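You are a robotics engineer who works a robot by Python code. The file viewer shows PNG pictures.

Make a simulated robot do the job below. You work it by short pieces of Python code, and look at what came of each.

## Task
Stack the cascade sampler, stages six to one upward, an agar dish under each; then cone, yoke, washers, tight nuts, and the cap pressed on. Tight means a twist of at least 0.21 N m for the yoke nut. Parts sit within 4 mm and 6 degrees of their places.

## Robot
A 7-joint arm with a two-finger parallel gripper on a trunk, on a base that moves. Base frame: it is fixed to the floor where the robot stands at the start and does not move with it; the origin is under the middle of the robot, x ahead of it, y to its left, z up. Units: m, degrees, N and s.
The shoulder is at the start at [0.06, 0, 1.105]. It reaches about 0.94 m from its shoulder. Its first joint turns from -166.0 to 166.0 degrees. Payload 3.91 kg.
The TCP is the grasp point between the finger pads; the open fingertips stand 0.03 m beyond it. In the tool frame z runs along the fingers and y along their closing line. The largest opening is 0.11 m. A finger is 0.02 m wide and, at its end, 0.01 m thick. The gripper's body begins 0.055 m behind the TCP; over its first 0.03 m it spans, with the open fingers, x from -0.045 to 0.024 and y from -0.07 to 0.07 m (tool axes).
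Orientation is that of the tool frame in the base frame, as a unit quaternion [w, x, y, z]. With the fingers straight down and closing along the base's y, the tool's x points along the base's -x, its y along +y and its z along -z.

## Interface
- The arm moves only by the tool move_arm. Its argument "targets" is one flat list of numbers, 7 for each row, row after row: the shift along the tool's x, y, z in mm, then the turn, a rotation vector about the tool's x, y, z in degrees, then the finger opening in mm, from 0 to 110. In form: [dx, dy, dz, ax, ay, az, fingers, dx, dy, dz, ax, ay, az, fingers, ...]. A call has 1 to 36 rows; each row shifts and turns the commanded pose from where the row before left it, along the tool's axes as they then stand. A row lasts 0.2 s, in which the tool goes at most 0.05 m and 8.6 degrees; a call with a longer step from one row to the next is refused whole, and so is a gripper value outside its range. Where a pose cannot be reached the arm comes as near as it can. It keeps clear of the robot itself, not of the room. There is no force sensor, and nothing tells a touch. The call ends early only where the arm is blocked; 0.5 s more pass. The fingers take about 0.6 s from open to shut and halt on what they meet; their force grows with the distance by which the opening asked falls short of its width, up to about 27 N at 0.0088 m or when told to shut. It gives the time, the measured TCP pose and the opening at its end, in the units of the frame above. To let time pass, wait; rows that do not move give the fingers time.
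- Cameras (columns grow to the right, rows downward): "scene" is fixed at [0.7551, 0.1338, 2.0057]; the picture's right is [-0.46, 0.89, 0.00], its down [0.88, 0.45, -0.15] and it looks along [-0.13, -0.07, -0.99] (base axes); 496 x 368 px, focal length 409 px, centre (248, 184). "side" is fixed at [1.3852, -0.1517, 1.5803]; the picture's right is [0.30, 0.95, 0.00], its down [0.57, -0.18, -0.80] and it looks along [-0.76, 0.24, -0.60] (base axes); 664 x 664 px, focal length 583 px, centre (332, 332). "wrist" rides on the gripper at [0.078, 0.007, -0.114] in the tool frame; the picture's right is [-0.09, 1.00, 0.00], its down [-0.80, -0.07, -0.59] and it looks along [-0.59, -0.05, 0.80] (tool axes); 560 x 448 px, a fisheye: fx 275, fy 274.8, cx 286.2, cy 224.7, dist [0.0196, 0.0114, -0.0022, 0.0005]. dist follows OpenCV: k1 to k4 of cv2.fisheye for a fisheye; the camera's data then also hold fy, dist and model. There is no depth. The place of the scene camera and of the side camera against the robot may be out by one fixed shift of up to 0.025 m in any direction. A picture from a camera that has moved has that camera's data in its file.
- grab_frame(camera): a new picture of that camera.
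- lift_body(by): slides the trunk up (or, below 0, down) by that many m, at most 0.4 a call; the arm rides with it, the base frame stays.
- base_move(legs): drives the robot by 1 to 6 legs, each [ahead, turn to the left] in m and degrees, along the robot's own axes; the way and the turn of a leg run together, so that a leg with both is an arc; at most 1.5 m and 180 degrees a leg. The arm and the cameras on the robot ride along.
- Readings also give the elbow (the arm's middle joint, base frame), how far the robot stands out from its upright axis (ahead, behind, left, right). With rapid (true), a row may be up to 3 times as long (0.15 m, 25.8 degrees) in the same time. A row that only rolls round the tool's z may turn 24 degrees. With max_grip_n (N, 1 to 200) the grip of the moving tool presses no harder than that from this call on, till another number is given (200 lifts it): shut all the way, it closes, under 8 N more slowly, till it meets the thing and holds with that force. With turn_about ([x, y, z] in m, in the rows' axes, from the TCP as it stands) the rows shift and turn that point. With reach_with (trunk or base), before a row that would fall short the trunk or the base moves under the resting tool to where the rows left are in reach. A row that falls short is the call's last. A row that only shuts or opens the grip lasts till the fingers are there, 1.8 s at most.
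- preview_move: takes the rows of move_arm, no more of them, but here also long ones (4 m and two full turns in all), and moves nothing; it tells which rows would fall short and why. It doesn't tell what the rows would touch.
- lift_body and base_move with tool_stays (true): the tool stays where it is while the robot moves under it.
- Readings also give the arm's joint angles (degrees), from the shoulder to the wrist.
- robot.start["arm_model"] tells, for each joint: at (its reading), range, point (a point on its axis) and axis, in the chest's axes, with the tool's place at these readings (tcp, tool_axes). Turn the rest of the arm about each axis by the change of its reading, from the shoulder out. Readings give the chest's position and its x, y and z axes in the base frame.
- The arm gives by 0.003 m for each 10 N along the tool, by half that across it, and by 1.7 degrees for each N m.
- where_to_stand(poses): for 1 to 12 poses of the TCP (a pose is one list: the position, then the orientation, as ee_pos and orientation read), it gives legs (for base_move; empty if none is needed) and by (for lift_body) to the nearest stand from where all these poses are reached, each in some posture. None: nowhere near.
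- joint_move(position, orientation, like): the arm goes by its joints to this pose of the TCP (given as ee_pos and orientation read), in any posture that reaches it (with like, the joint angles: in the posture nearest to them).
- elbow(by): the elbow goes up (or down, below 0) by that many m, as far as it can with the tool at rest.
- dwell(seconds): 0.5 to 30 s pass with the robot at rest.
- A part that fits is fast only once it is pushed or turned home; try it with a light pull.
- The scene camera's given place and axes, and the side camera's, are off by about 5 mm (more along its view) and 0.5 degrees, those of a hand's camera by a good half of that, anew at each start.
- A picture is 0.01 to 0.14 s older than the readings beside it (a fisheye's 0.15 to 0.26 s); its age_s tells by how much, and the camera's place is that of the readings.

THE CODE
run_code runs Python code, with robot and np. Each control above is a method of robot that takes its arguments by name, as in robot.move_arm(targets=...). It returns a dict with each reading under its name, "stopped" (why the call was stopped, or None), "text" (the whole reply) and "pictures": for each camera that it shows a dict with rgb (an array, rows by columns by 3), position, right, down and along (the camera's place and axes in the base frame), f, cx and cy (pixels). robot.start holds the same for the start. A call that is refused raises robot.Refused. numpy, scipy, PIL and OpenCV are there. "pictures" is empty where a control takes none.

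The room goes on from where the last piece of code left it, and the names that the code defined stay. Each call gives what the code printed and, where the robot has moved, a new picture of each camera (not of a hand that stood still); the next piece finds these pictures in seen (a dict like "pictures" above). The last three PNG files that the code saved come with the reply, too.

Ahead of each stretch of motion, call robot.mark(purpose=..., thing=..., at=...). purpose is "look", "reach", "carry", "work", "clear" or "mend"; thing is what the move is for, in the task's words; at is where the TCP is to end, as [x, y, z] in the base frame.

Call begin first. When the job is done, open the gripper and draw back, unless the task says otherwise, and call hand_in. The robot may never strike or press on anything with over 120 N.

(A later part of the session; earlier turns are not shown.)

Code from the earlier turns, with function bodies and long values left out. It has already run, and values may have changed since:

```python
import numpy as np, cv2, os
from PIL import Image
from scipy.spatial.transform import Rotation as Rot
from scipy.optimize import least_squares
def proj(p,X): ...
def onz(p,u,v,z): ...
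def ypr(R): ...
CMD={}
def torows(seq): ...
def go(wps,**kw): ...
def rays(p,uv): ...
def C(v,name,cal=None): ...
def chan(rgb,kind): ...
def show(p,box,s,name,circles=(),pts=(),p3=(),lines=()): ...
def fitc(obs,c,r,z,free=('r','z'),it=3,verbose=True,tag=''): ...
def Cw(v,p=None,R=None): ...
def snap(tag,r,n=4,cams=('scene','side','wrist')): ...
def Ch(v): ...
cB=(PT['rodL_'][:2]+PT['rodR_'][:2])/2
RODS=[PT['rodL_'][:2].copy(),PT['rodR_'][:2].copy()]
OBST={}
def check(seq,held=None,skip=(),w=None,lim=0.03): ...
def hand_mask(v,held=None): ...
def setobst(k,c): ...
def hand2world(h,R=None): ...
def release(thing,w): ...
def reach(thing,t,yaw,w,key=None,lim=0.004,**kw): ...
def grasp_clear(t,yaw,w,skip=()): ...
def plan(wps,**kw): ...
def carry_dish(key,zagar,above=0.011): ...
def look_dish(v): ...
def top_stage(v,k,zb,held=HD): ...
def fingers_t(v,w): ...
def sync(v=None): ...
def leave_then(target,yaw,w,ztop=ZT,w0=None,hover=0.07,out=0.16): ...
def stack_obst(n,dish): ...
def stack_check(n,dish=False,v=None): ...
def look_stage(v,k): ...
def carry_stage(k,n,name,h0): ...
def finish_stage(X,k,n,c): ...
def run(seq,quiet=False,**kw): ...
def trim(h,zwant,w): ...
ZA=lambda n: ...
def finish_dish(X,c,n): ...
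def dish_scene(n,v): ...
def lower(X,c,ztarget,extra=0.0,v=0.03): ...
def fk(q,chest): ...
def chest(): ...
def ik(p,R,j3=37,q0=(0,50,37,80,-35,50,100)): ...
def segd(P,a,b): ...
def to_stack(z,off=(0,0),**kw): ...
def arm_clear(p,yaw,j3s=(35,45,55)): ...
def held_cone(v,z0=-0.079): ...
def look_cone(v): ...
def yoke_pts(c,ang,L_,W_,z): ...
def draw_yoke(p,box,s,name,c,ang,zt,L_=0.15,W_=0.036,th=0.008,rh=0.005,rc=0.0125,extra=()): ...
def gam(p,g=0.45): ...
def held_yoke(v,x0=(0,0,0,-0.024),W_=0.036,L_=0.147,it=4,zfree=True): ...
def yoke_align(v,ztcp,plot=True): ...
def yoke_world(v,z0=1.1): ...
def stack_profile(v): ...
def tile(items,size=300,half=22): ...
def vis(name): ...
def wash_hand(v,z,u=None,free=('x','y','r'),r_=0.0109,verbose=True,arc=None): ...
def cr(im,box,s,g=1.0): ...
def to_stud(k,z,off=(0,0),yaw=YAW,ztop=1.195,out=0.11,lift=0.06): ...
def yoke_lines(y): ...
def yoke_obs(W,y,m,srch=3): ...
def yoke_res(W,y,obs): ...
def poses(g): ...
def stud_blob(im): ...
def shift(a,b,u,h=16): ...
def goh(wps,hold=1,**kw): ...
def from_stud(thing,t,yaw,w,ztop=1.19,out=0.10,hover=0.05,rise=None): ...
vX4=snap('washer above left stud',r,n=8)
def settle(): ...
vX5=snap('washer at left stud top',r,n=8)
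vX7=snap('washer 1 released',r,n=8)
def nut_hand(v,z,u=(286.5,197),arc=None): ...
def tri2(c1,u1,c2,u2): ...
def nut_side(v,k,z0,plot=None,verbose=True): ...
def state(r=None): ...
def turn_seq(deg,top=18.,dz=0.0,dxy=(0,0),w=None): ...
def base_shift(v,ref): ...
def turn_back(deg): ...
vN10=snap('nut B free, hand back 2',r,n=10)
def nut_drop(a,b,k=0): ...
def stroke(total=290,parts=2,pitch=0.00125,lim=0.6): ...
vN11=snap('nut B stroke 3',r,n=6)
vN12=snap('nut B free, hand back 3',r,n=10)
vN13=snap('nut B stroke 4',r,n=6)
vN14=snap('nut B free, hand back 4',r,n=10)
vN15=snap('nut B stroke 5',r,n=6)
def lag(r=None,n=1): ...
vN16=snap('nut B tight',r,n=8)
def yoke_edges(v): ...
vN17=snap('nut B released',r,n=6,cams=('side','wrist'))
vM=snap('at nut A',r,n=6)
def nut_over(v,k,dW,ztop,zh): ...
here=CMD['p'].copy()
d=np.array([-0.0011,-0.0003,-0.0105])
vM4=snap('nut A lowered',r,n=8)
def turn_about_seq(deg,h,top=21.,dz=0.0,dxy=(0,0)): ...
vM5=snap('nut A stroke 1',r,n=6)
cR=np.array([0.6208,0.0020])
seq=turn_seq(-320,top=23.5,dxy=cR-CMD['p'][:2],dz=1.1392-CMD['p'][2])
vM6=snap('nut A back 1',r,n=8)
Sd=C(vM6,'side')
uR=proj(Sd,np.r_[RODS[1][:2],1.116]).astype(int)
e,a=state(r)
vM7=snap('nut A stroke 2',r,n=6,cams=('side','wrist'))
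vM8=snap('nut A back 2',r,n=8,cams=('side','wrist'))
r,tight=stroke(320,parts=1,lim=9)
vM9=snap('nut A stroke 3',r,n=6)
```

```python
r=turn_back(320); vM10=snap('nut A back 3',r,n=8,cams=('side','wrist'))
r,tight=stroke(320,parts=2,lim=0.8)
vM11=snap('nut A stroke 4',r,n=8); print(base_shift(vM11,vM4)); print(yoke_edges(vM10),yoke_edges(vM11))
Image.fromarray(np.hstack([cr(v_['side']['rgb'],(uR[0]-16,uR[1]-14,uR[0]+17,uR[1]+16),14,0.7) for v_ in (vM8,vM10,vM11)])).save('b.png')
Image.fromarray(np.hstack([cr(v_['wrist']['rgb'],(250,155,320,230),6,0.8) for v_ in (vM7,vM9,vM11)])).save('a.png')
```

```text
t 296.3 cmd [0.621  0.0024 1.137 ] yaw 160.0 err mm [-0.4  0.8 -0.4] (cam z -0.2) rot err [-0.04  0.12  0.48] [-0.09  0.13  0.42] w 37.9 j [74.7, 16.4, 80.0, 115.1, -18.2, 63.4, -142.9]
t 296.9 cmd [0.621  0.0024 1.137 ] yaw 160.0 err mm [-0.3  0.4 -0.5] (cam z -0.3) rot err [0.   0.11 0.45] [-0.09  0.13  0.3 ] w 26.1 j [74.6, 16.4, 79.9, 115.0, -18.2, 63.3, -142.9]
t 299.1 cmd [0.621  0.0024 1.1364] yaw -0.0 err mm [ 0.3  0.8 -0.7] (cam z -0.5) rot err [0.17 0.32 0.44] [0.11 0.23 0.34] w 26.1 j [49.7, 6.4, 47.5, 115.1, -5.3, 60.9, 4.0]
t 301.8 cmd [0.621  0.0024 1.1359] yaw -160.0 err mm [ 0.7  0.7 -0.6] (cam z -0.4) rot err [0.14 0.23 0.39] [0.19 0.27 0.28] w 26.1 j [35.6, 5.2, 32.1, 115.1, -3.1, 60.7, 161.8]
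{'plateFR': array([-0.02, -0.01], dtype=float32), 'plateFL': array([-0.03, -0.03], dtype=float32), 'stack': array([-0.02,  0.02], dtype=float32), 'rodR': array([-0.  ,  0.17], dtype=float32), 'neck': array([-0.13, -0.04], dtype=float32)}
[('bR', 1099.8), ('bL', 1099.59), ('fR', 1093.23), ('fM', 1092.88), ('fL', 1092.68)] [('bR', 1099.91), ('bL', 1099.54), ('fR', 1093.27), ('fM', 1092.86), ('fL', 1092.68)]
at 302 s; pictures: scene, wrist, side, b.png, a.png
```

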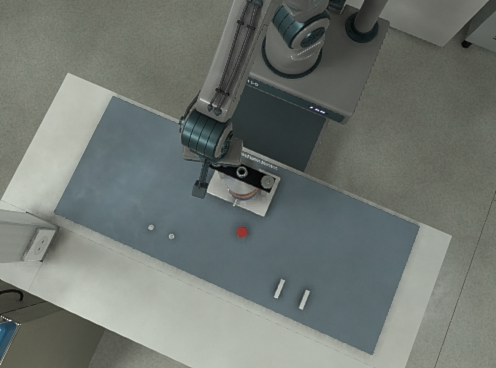

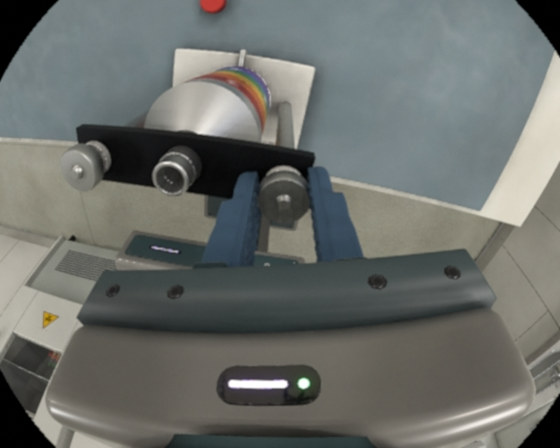

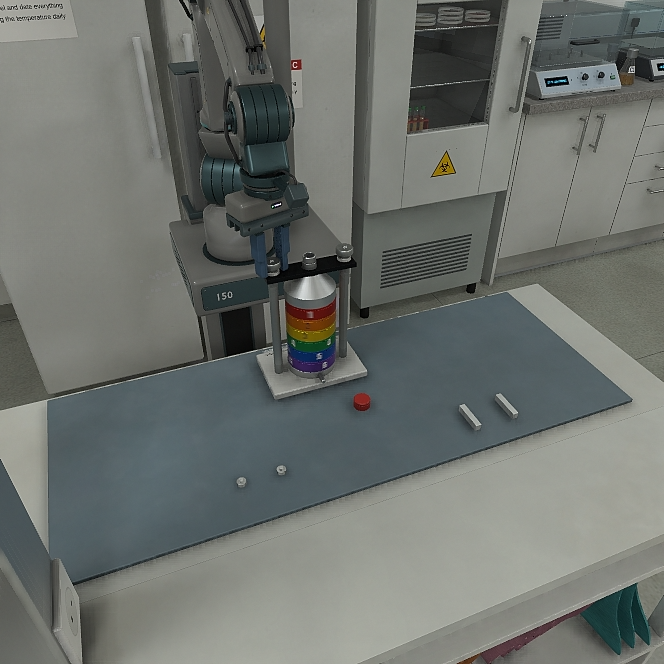

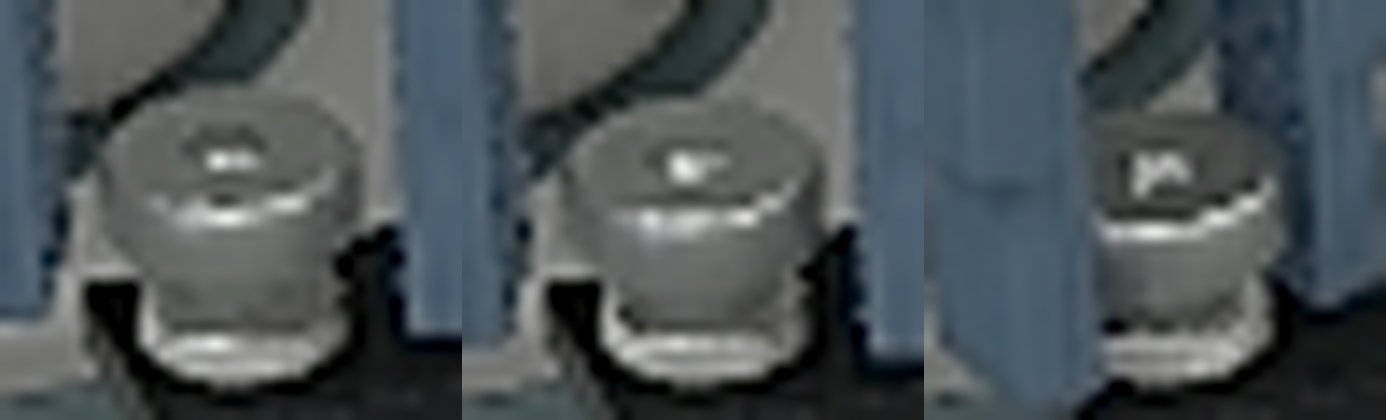

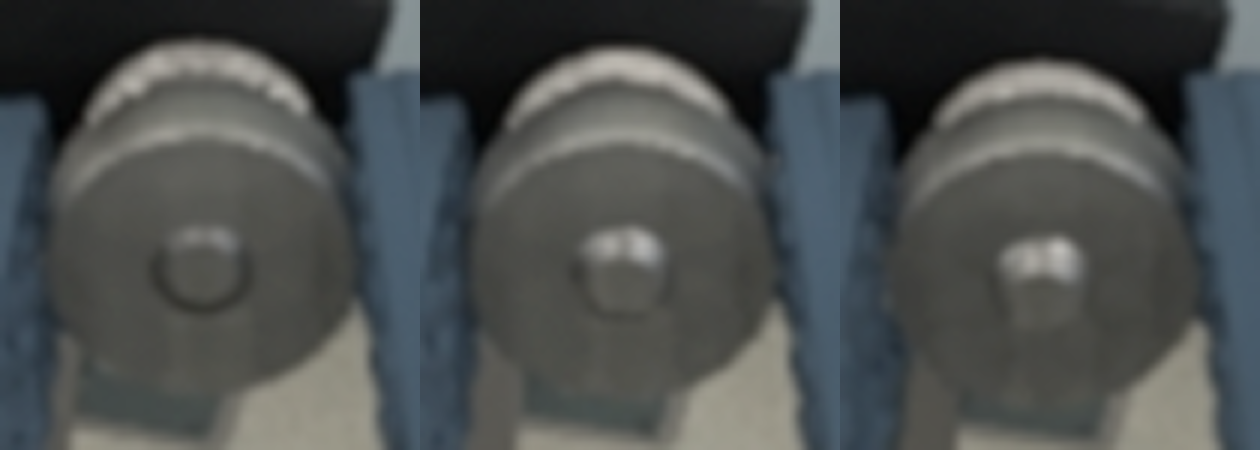

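```python
r=turn_back(320); vM12=snap('nut A back 4',r,n=8,cams=('side','wrist'))
r=run([(CMD['p'].copy(),CMD['R'].copy(),0.0)],quiet=True); state(r)
vs_=[]
for k in range(4):
    r=run(turn_seq(80,top=20,dz=-0.00015),quiet=True); e,a=state(r)
    vs_.append(snap('nut A stroke 5.%d'%k,r,n=6,cams=('side','wrist'))); print('   ',yoke_edges(vs_[-1]))
    if r['stopped'] or a[2]>0.85: break
vM13=vs_[-1]; print(base_shift(vM13,vM4))
Image.fromarray(np.hstack([cr(v_['side']['rgb'],(uR[0]-16,uR[1]-14,uR[0]+17,uR[1]+16),14,0.7) for v_ in (vM10,vM12,vM13)])).save('b.png')
Image.fromarray(np.hstack([cr(v_['wrist']['rgb'],(259,160,309,228),6,0.8) for v_ in [vM12]+vs_])).save('a.png')
```

```text
t 306.5 cmd [0.621  0.0024 1.1359] yaw 160.0 err mm [0.1 0.3 0.1] (cam z 0.5) rot err [-0.23  0.15  0.65] [-0.23  0.04  0.55] w 38.4 j [73.6, 15.2, 78.1, 115.2, -17.0, 62.8, -144.3]
t 307.1 cmd [0.621  0.0024 1.1359] yaw 160.0 err mm [ 0.3  0.4 -0.1] (cam z 0.4) rot err [-0.2   0.13  0.61] [-0.23  0.04  0.55] w 26.8 j [73.6, 15.2, 78.1, 115.2, -17.0, 62.7, -144.2]
t 308.5 cmd [0.621  0.0024 1.1357] yaw 80.0 err mm [-0.4  0.2 -0.8] (cam z -1.1) rot err [0.11 0.22 0.23] [0.1  0.24 0.34] w 26.8 j [59.6, 8.2, 58.7, 115.1, -7.8, 61.0, -73.4]
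    [('bR', 1099.66), ('bL', 1099.5), ('fR', 1093.05), ('fM', 1092.71), ('fL', 1092.74)]
t 309.9 cmd [0.621  0.0024 1.1356] yaw -0.0 err mm [-0.3  0.8 -1. ] (cam z -0.4) rot err [-0.18  0.13  0.52] [0.   0.   0.34] w 26.8 j [52.3, 6.7, 50.4, 115.3, -6.0, 60.6, 4.7]
    [('bR', 1099.72), ('bL', 1099.47), ('fR', 1092.89), ('fM', 1092.65), ('fL', 1092.73)]
t 311.7 cmd [0.621  0.0024 1.1354] yaw -80.0 err mm [-0.5 -0.6 -0.9] (cam z -0.3) rot err [-0.03  0.24  0.47] [0.07 0.09 0.39] w 27.2 j [43.1, 5.7, 40.2, 115.2, -4.2, 60.6, 82.8]
    [('bR', 1099.75), ('bL', 1099.35), ('fR', 1092.75), ('fM', 1092.6), ('fL', 1092.68)]
t 313.1 cmd [0.621  0.0024 1.1353] yaw -160.0 err mm [-0.3 -0.7  0.7] (cam z 0.4) rot err [0.03 0.43 0.88] [-0.17  0.32  0.85] w 26.5 j [35.1, 5.3, 31.7, 114.9, -3.2, 61.0, 161.5]
    [('bR', 1099.54), ('bL', 1099.35), ('fR', 1092.71), ('fM', 1092.59), ('fL', 1092.66)]
{'plateFR': array([ 0.02, -0.02], dtype=float32), 'plateFL': array([-0.01,  0.1 ], dtype=float32), 'stack': array([-0.03,  0.07], dtype=float32), 'rodR': None, 'neck': array([-0.15,  0.08], dtype=float32)}
at 313 s; pictures: scene, wrist, side, b.png, a.png
```

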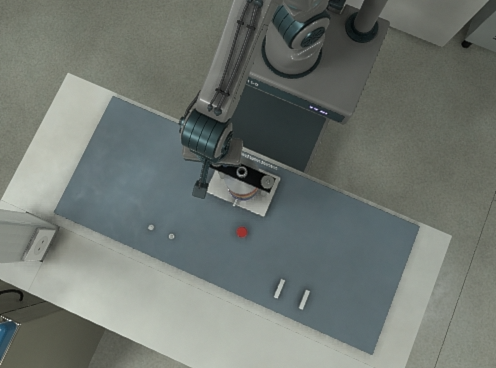

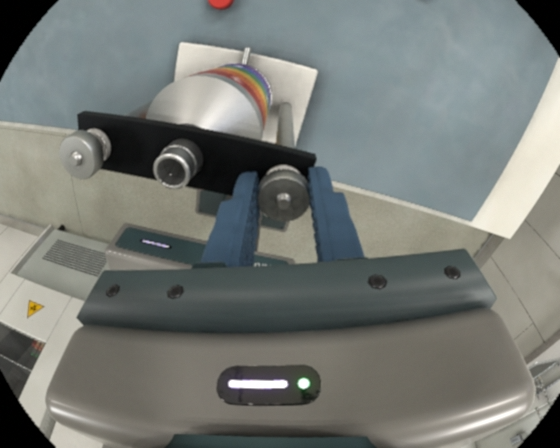

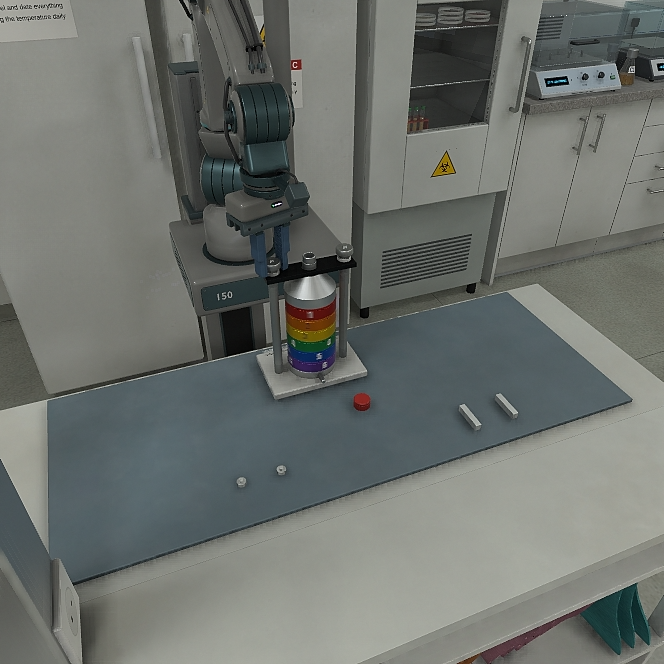

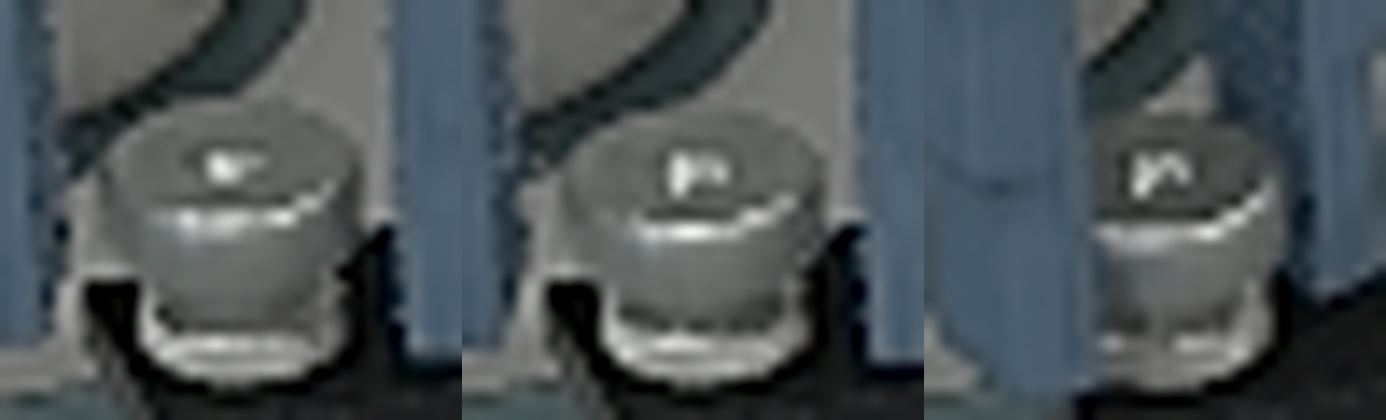

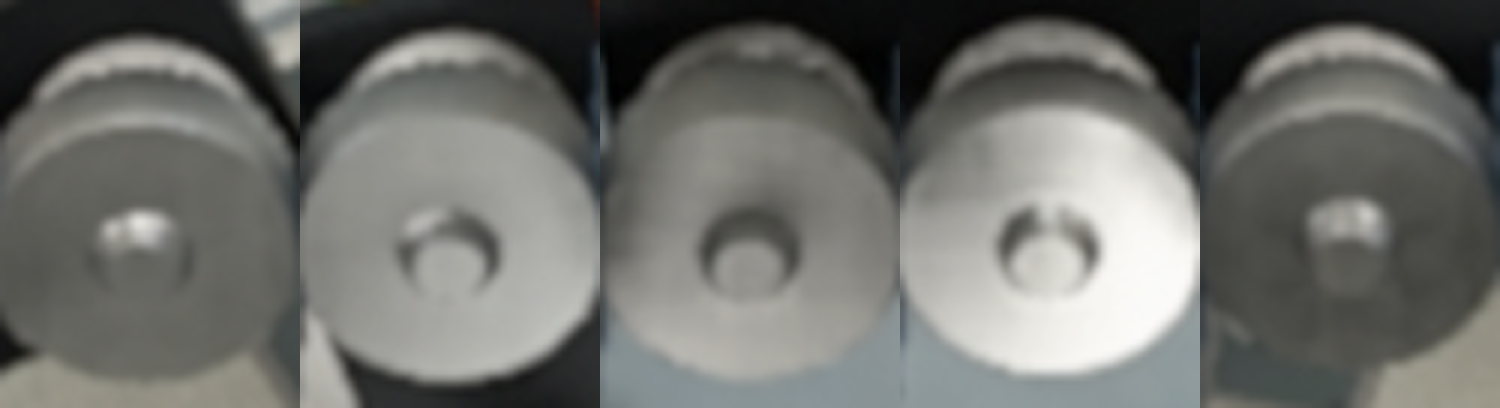

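```python
def prot(v):
    pr=chan(v['wrist']['rgb'],'lum')[190:213,282:287].mean(1); f=np.interp(np.arange(0,22,.02),np.arange(23),pr)
    base=np.median(pr); top=pr.max(); m=np.where(f>(base+top)/2)[0]; return round((m[-1]-m[0])*.02,2),pr.round(0).astype(int).tolist()
for v_ in (vM7,vM9,vM11,vM13,vN11,vN13,vN15,vN16): print(v_['tag'].ljust(20),prot(v_))
Sd=C(vM13,'side')
def rim_row(v,k):
    u=proj(Sd,np.r_[RODS[k][:2],1.1215]+0.0135*np.r_[(Sd['position'][:2]-RODS[k][:2])/np.linalg.norm(Sd['position'][:2]-RODS[k][:2]),0])
    x0,y0=int(round(u[0])),int(round(u[1])); pr=chan(v['side']['rgb'],'lum')[y0-3:y0+4,x0-1:x0+2].mean(1); w=np.clip(pr-80,0,None)
    return round(float((w*np.arange(y0-3,y0+4)).sum()/w.sum()-u[1]),2)
print('A',[(v_['tag'][6:],rim_row(v_,1)) for v_ in (vM6,vM8,vM9,vM10,vM11,vM12,vM13)])
print('B',[(v_['tag'][6:],rim_row(v_,0)) for v_ in (vN10,vN12,vN14,vM,vM12,vM13)])
u=proj(Sd,np.r_[cB,1.1]); show(Sd,(u[0]-60,u[1]-35,u[0]+60,u[1]+30),11,'b.png')
```

```text
nut A stroke 2       (np.float64(3.2), [66, 67, 76, 94, 101, 90, 71, 62, 62, 62, 61, 61, 60, 60, 55, 44, 38, 49, 58, 59, 58, 57, 58])
nut A stroke 3       (np.float64(4.82), [64, 63, 75, 106, 127, 134, 131, 117, 89, 69, 64, 64, 65, 65, 66, 66, 62, 53, 55, 59, 59, 58, 59])
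nut A stroke 4       (np.float64(5.6), [59, 57, 56, 60, 82, 117, 142, 144, 142, 134, 111, 78, 62, 61, 62, 62, 62, 63, 61, 58, 54, 52, 52])
nut A stroke 5.3     (np.float64(5.9), [63, 63, 75, 107, 137, 151, 150, 147, 138, 110, 78, 65, 65, 66, 67, 68, 70, 69, 66, 59, 53, 52, 53])
nut B stroke 3       (np.float64(3.78), [66, 63, 61, 65, 81, 110, 132, 133, 116, 90, 68, 62, 64, 67, 69, 72, 76, 75, 68, 71, 80, 86, 87])
nut B stroke 4       (np.float64(4.52), [64, 61, 59, 58, 63, 88, 118, 130, 131, 125, 104, 74, 62, 65, 69, 72, 73, 75, 76, 77, 80, 83, 84])
nut B stroke 5       (np.float64(5.36), [60, 58, 59, 63, 73, 96, 118, 129, 138, 141, 130, 104, 76, 65, 67, 70, 71, 71, 72, 73, 74, 77, 79])
nut B tight          (np.float64(6.06), [65, 63, 62, 61, 65, 86, 118, 141, 151, 152, 149, 135, 99, 69, 62, 62, 62, 61, 61, 60, 59, 57, 54])
A [('back 1', -2.09), ('back 2', -1.18), ('stroke 3', -0.87), ('back 3', -0.85), ('stroke 4', -0.26), ('back 4', -0.49), ('stroke 5.3', -0.15)]
B [('free, hand back 2', -1.3), ('free, hand back 3', -0.7), ('free, hand back 4', -0.06), (' A', 0.13), ('back 4', 0.15), ('stroke 5.3', -0.29)]
at 313 s; pictures: b.png
```

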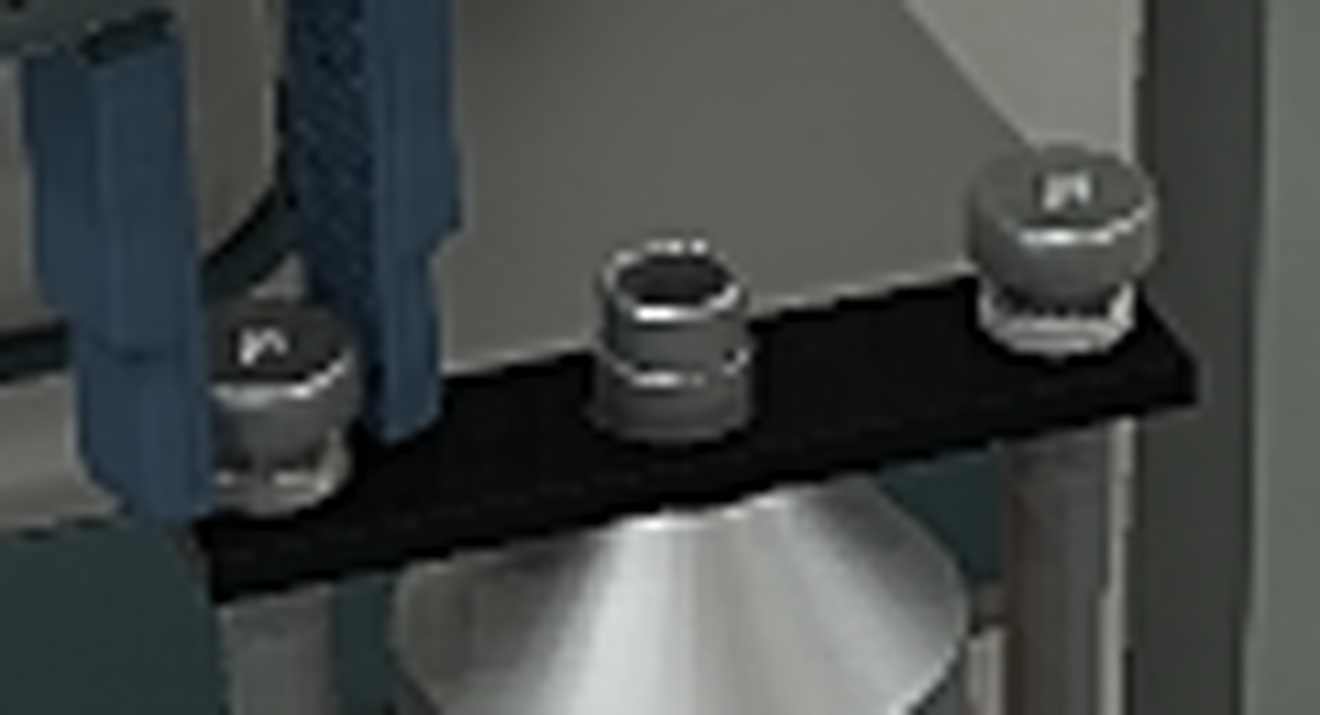

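```python
r=robot.dwell(seconds=0.5); state(r); vA=snap('nut A held, at rest',r,n=8)
r=release('second nut',38); state(r); vA2=snap('nut A released',r,n=8)
def rel_rot(va,vb,depth=None):
    """turn of the wrist camera between two pictures, from far features"""
    A=va['wrist']['rgb'];B=vb['wrist']['rgb']; m=(1-hand_mask(va,(0.016,0.01,0.036)))*(1-hand_mask(vb,(0.016,0.01,0.036)))
    yy,xx=np.mgrid[:448,:560]; m=(m*(np.hypot(xx-286,yy-225)<285)).astype(np.uint8); m=cv2.erode(m,np.ones((15,15),np.uint8))
    ga,gb=[cv2.cvtColor(i,cv2.COLOR_RGB2GRAY) for i in (A,B)]
    P=cv2.goodFeaturesToTrack(ga,300,0.01,7,mask=m); Q,st,er=cv2.calcOpticalFlowPyrLK(ga,gb,P,None,winSize=(15,15),maxLevel=2)
    P,Q=P[st[:,0]==1,0],Q[st[:,0]==1,0]; W=Cw(va); da,db=rays(W,P),rays(W,Q); da/=np.linalg.norm(da,axis=1)[:,None]; db/=np.linalg.norm(db,axis=1)[:,None]
    X=np.array([onz(W,*u,0.886) for u in P]); far=(da[:,2]>-0.05)|(X[:,0]<0.45)|(np.linalg.norm(X[:,:2]-cB,axis=1)>0.5)
    s=least_squares(lambda x:(Rot.from_rotvec(x).apply(db[far])-da[far]).ravel()*275,np.zeros(3),loss='cauchy',f_scale=0.15)
    return np.degrees(s.x).round(2),int(far.sum()),np.median(np.abs(s.fun)).round(2)
print('A release',rel_rot(vA,vA2)); print('B release',rel_rot(vN16,vN17))
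print('nut B shift',shift(vM12['side']['rgb'],vA2['side']['rgb'],(345,249),7), 'nut A', shift(vM12['side']['rgb'],vA2['side']['rgb'],(273,265),5),yoke_edges(vA2))
Image.fromarray(np.hstack([cr(v_['side']['rgb'],(uR[0]-16,uR[1]-14,uR[0]+17,uR[1]+16),14,0.7) for v_ in (vM11,vM12,vA2)])).save('b.png')
Image.fromarray(np.hstack([cr(v_['wrist']['rgb'],(250,155,320,230),6,0.8) for v_ in (vM11,vA,vA2)])).save('a.png')
```

```text
t 313.6 cmd [0.621  0.0024 1.1353] yaw -160.0 err mm [-0.3 -0.7  0.6] (cam z 0.4) rot err [0.02 0.42 0.74] [0.01 0.58 0.62] w 26.5 j [35.1, 5.3, 31.8, 114.9, -3.3, 61.0, 161.6]
t 314.6 cmd [0.621  0.0024 1.1353] yaw -160.0 err mm [ 0.2 -0.9  0.9] (cam z 1.0) rot err [0.02 0.49 0.24] [-0.08  0.45  0.04] w 37.4 j [35.1, 5.3, 31.7, 114.9, -3.2, 61.0, 162.1]
A release (array([-0.02, -0.02, -0.54]), 33, np.float64(0.07))
B release (array([ 0.01,  0.08, -0.06]), 42, np.float64(0.19))
nut B shift [-0.15  0.06] nut A [0.37 0.28] [('bR', 1099.32), ('bL', 1099.35), ('fR', 1092.71), ('fM', 1092.61), ('fL', 1092.67)]
at 315 s; pictures: scene, wrist, side, b.png, a.png
```

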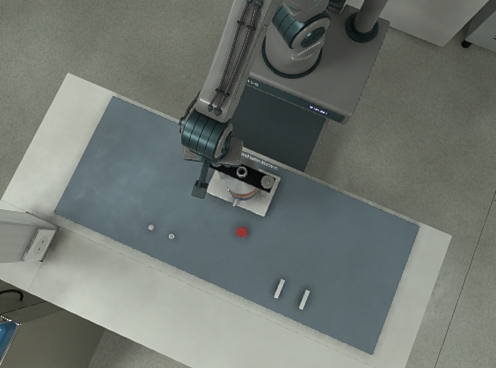

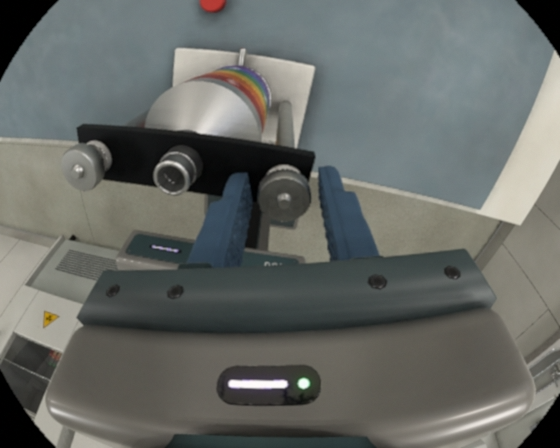

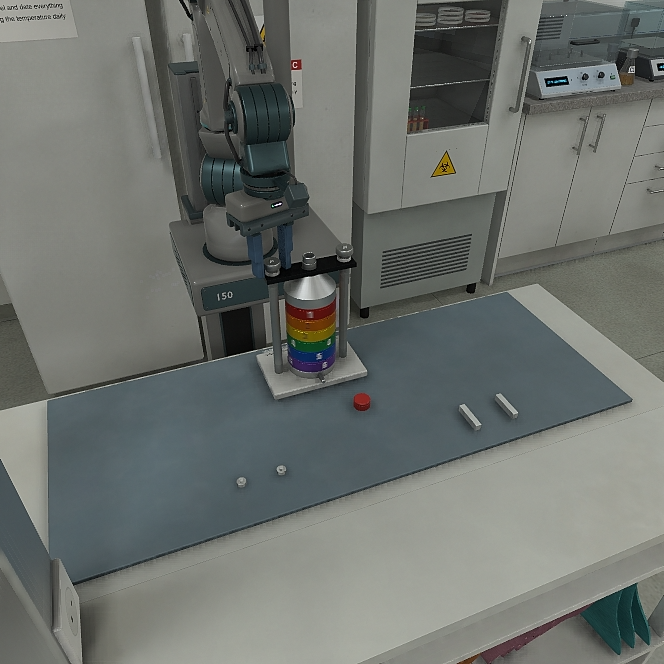

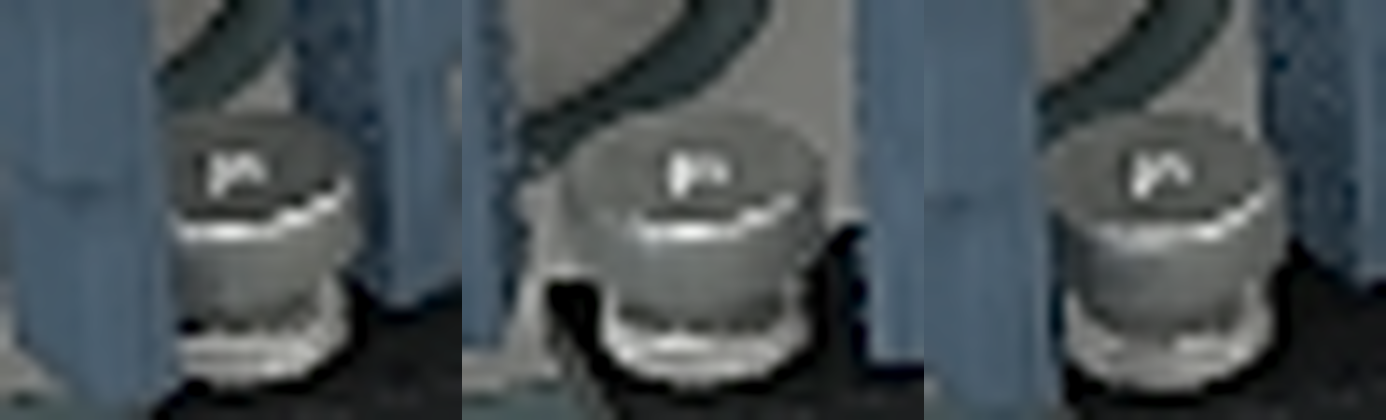

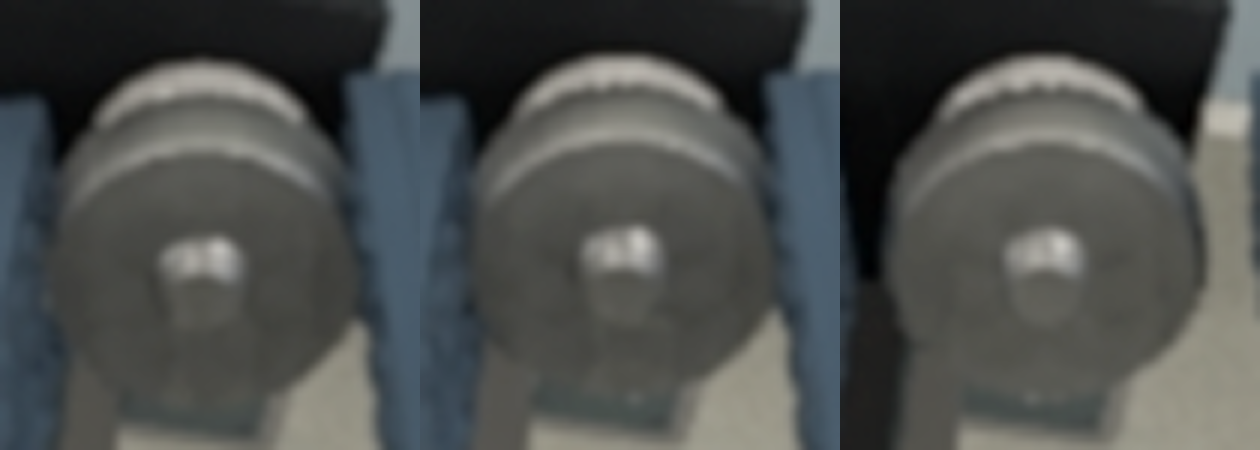

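```python
OBST['nutR']=[(*RODS[1][:2],0.0135,1.105,1.122)]
here=CMD['p'].copy(); t=np.array([0.6119,0.1220,1.1348])
wp=[([*here[:2],1.168],-128,42),([*t[:2],1.168],-2,42),(t,30,42)]
seq=plan(wp,om=42); check(seq)
pr=robot.preview_move(targets=torows(seq[:36]))['text']; print(len(seq),pr); assert 'every row' in pr
robot.mark(purpose='reach',thing='nut',at=list(map(float,t)))
r=run(seq,quiet=True); r=robot.dwell(seconds=0.5); state(r)
vB1=snap('at left nut again',r,n=6); H=Ch(vB1)
xo,_=fitc([(H,'lum',-1,3,[(100,260)])],[0,0],0.0133,-0.0135,free=('x','y'),tag='nut top')
show(H,(230,150,340,240),9,'a.png',circles=[(xo[:2],0.0133,-0.0135),((0,-0.0004),0.004,-0.0135)])
```

```text
clearances mm: [(('nutR', 'fing'), np.float64(4.6), [0.621, 0.002, 1.142]), (('yoke', 'fing'), np.float64(5.3), [0.612, 0.122, 1.135]), (('nutL', 'fing'), np.float64(6.4), [0.612, 0.122, 1.139]), (('washR', 'fing'), np.float64(7.2), [0.621, 0.002, 1.136]), (('rods', 'fing'), np.float64(14.0), [0.614, 0.097, 1.168]), (('stack', 'fing'), np.float64(15.8), [0.612, 0.122, 1.135])]
26 every row is in reach
t 320.6 cmd [0.6119 0.122  1.1348] yaw 30.0 err mm [-0.3  0.7  1.1] (cam z 0.9) rot err [-0.01  0.07  0.28] [0.   0.   0.27] w 42.7 j [40.1, 9.1, 57.2, 114.1, -8.7, 61.4, -5.0]
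nut top [ 0.0015 -0.0012  0.0133 -0.0135] n 32 med 0.28 sd mm [0.08 0.08]
at 321 s; pictures: scene, wrist, side, a.png
```

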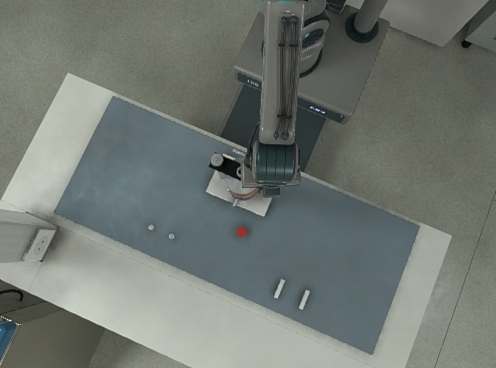

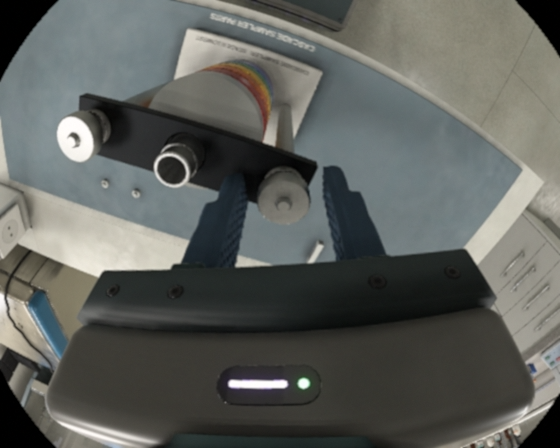

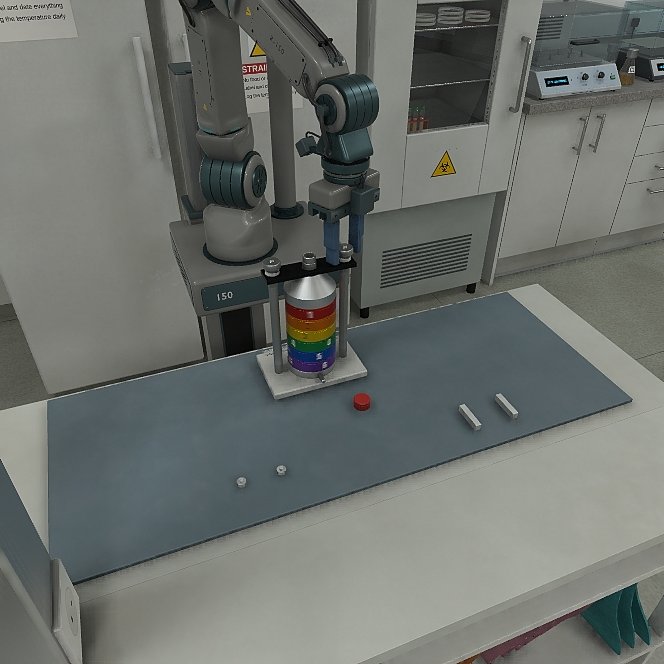

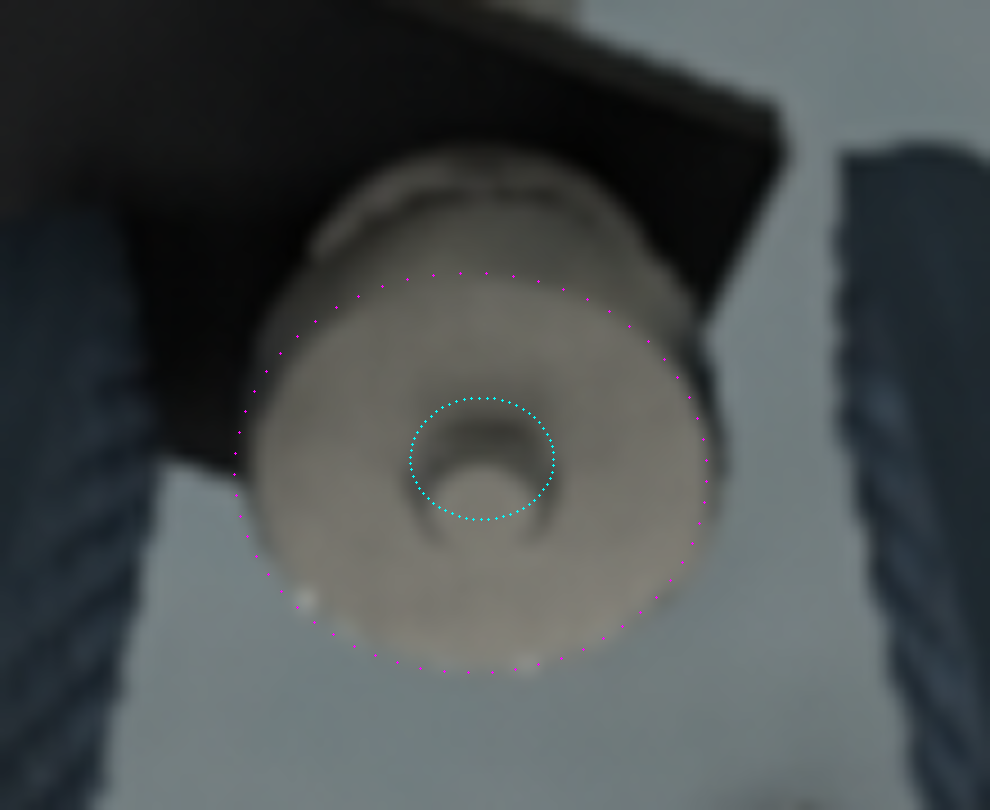

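```python
robot.mark(purpose='work',thing='nut',at=list(map(float,CMD['p'])))
r=run([(CMD['p']+hand2world([0.0008,0,0],CMD['R']),CMD['R'].copy(),0.0)],quiet=True); state(r)
vs_=[]
for k in range(4):
    r=run(turn_seq(43,top=20),quiet=True); e,a=state(r)
    vs_.append(snap('nut B final %d'%k,r,n=6,cams=('side','wrist'))); print('   ',yoke_edges(vs_[-1]))
    if r['stopped'] or a[2]>0.62: break
r=robot.dwell(seconds=0.5); state(r); vB2=snap('nut B held, at rest',r,n=8)
print(base_shift(vB2,vA2))
Image.fromarray(np.hstack([cr(v_['wrist']['rgb'],(259,160,309,228),6,0.8) for v_ in vs_+[vB2]])).save('a.png')
```

```text
t 321.2 cmd [0.6126 0.1224 1.1348] yaw 30.0 err mm [-0.8  0.1  1.1] (cam z 1.0) rot err [-0.06  0.09  0.28] [-0.03  0.11  0.27] w 27.0 j [39.9, 9.2, 57.2, 114.0, -8.9, 61.5, -4.8]
t 322.5 cmd [0.6126 0.1224 1.1348] yaw -13.0 err mm [-0.4 -0.6  1.6] (cam z 2.0) rot err [-0.13  0.11  0.63] [0.13 0.1  0.6 ] w 27.1 j [33.6, 8.0, 49.7, 113.9, -6.9, 61.2, 35.8]
    [('bR', 1099.38), ('bL', 1099.28), ('fR', 1092.72), ('fM', 1092.59), ('fL', 1092.69)]
t 323.0 cmd [0.6126 0.1224 1.1348] yaw -13.0 err mm [-0.4 -0.6  1.6] (cam z 2.0) rot err [-0.12  0.11  0.58] [0.13 0.1  0.6 ] w 27.1 j [33.6, 8.0, 49.7, 113.9, -6.9, 61.2, 35.8]
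{'plateFR': array([-0.02,  0.01], dtype=float32), 'plateFL': array([ 0.04, -0.  ], dtype=float32), 'stack': array([0.03, 0.02], dtype=float32), 'rodR': array([ 0.01, -0.04], dtype=float32), 'neck': array([-0.13,  0.01], dtype=float32)}
at 323 s; pictures: scene, wrist, side, a.png
```

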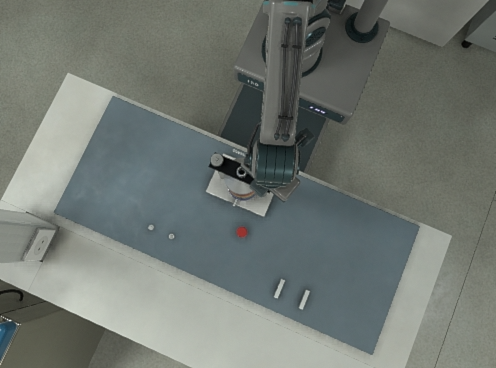

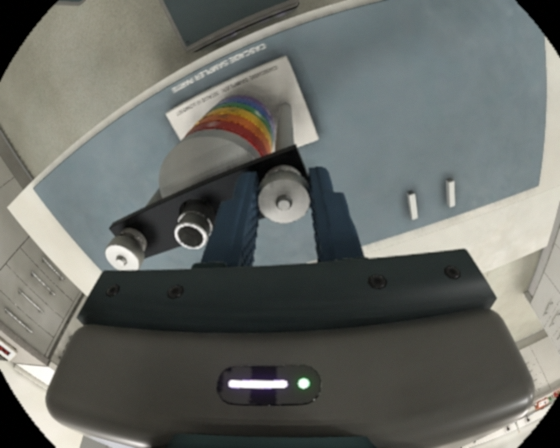

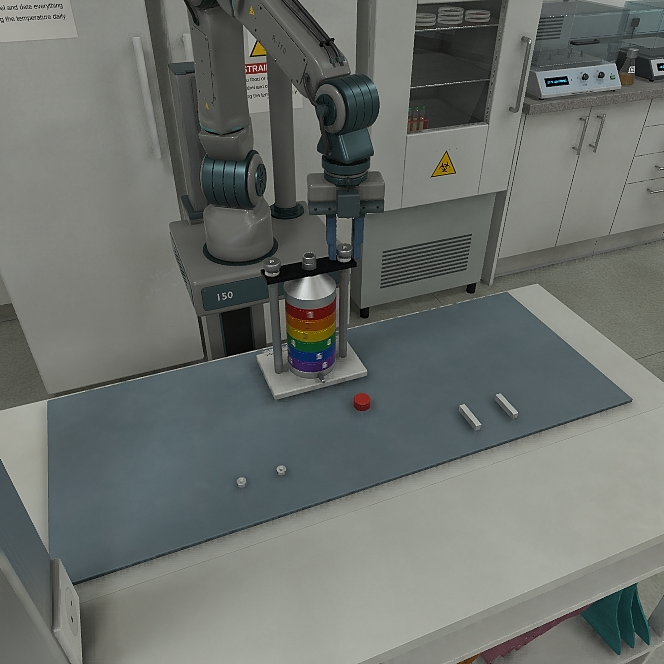

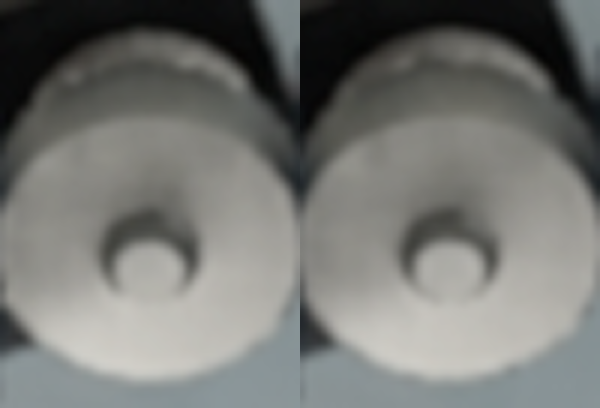

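```python
r=run(turn_seq(35,top=18),quiet=True); state(r)
r=robot.dwell(seconds=0.5); e,a=state(r); vB3=snap('nut B held, at rest 2',r,n=8); print(yoke_edges(vB3))
if a[2]>0.5:
    r=release('nut',40); state(r); vB4=snap('nut B released 2',r,n=8)
    print('B release',rel_rot(vB3,vB4),yoke_edges(vB4),base_shift(vB4,vA2))
```

```text
t 324.3 cmd [0.6126 0.1224 1.1348] yaw -48.0 err mm [-1.   0.5  0.1] (cam z 0.9) rot err [0.08 0.26 0.41] [0.09 0.21 0.46] w 27.1 j [29.0, 7.4, 44.6, 113.9, -5.7, 61.1, 69.9]
t 324.8 cmd [0.6126 0.1224 1.1348] yaw -48.0 err mm [-1.   0.5  0.1] (cam z 0.8) rot err [0.06 0.25 0.39] [0.24 0.27 0.35] w 27.1 j [29.0, 7.4, 44.6, 113.9, -5.7, 61.1, 69.9]
[('bR', 1099.41), ('bL', 1099.25), ('fR', 1092.71), ('fM', 1092.6), ('fL', 1092.71)]
at 325 s; pictures: scene, wrist, side
```

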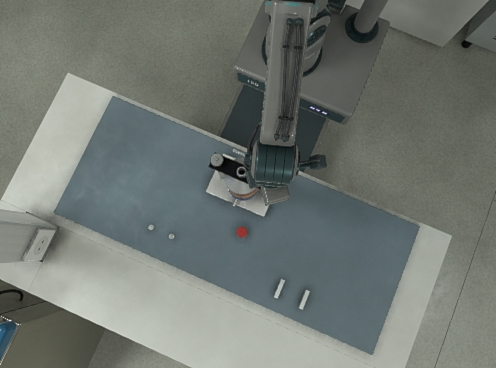

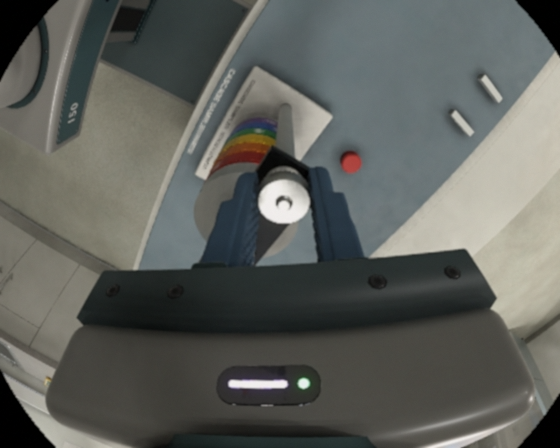

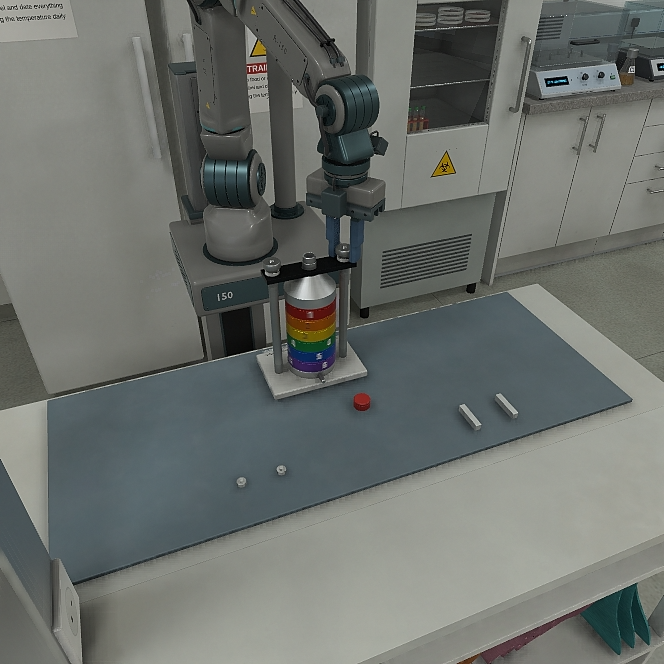

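```python
def rel_pose(va,vb):
    A=va['wrist']['rgb'];B=vb['wrist']['rgb']; m=(1-hand_mask(va,(0.016,0.01,0.036)))*(1-hand_mask(vb,(0.016,0.01,0.036)))
    yy,xx=np.mgrid[:448,:560]; m=(m*(np.hypot(xx-286,yy-225)<290)).astype(np.uint8); m=cv2.erode(m,np.ones((15,15),np.uint8))
    ga,gb=[cv2.cvtColor(i,cv2.COLOR_RGB2GRAY) for i in (A,B)]
    P=cv2.goodFeaturesToTrack(ga,400,0.005,6,mask=m); Q,st,er=cv2.calcOpticalFlowPyrLK(ga,gb,P,None,winSize=(13,13),maxLevel=2)
    P,Q=P[st[:,0]==1,0],Q[st[:,0]==1,0]; W=Cw(va); X=np.array([onz(W,*u,0.89) for u in P]); d=rays(W,P)
    ok=(d[:,2]<-0.2)&(X[:,0]>0.53)&(X[:,0]<1.1)&(np.linalg.norm(X[:,:2]-cB,axis=1)>0.085)
    Xf=np.array([onz(W,*u,0.0) for u in P]); okf=(d[:,2]<-0.3)&(X[:,0]<0.45)&(X[:,0]>0.38)
    XX=np.vstack([X[ok],Xf[okf]]); QQ=np.vstack([Q[ok],Q[okf]])
    s=least_squares(lambda x:(proj(Cw(vb,vb['cp']+x[:3],Rot.from_rotvec(x[3:]).as_matrix()@vb['cR']),XX)-QQ).ravel(),np.zeros(6),loss='cauchy',f_scale=0.2,x_scale=1e-3)
    return (s.x[:3]*1000).round(1),np.degrees(s.x[3:]).round(2),int(ok.sum()),int(okf.sum()),np.median(np.abs(s.fun)).round(2)
for v_ in (vX4,vX5,vX7): print(v_['tag'],rel_pose(v_,vB3))
print(rel_pose(vA2,vA))
```

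```text
washer above left stud (array([-2. , -2.2, -1.2]), array([ 0.15, -0.13,  0.39]), 42, 7, np.float64(0.29))
washer at left stud top (array([-1.7, -0.8, -1. ]), array([ 0.09, -0.05,  0.34]), 50, 6, np.float64(0.3))
washer 1 released (array([-1.3, -0.2, -1.4]), array([0.1 , 0.04, 0.36]), 47, 8, np.float64(0.27))
(array([ 0.3, -0.4,  0.6]), array([0.03, 0.09, 0.54]), 43, 4, np.float64(0.23))
at 325 s; pictures: none, as the robot has not moved
```

```python
for k in range(2):
    r=run(turn_seq(45,top=20),quiet=True); e,a=state(r)
    if r['stopped'] or a[2]>0.75: break
r=robot.dwell(seconds=0.5); e,a=state(r); vB4=snap('nut B held, at rest 3',r,n=8); print(yoke_edges(vB4),base_shift(vB4,vA2))
if abs(ypr(CMD['R'])[0]+138)<1: print('lag against the earlier stroke end',rel_pose(vN17,vB4) if False else '')
Image.fromarray(np.hstack([cr(v_['wrist']['rgb'],(259,160,309,228),8,0.8) for v_ in (vN15,vN16,vB4)])).save('a.png')
print(prot(vB4))
```

```text
t 326.0 cmd [0.6126 0.1224 1.1348] yaw -93.0 err mm [ 0.3 -0.9 -0.1] (cam z -0.3) rot err [-0.07 -0.06  1.05] [-0.   -0.16  1.06] w 26.8 j [23.8, 6.7, 38.8, 114.1, -4.9, 60.6, 113.3]
t 326.5 cmd [0.6126 0.1224 1.1348] yaw -93.0 err mm [ 0.3 -0.9 -0.1] (cam z -0.3) rot err [-0.07 -0.05  0.9 ] [0.08 0.08 0.73] w 26.5 j [23.8, 6.7, 38.7, 114.1, -4.9, 60.6, 113.5]
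[('bR', 1099.44), ('bL', 1099.24), ('fR', 1092.71), ('fM', 1092.6), ('fL', 1092.71)] {'plateFR': array([-0.01,  0.04], dtype=float32), 'plateFL': array([0.05, 0.03], dtype=float32), 'stack': array([0.01, 0.  ], dtype=float32), 'rodR': array([0.  , 0.09], dtype=float32), 'neck': array([-0.15, -0.02], dtype=float32)}
(np.float64(2.72), [185, 186, 187, 188, 186, 186, 180, 163, 155, 161, 174, 188, 193, 192, 189, 188, 187, 186, 182, 178, 179, 184, 186])
at 326 s; pictures: scene, wrist, side, a.png
```

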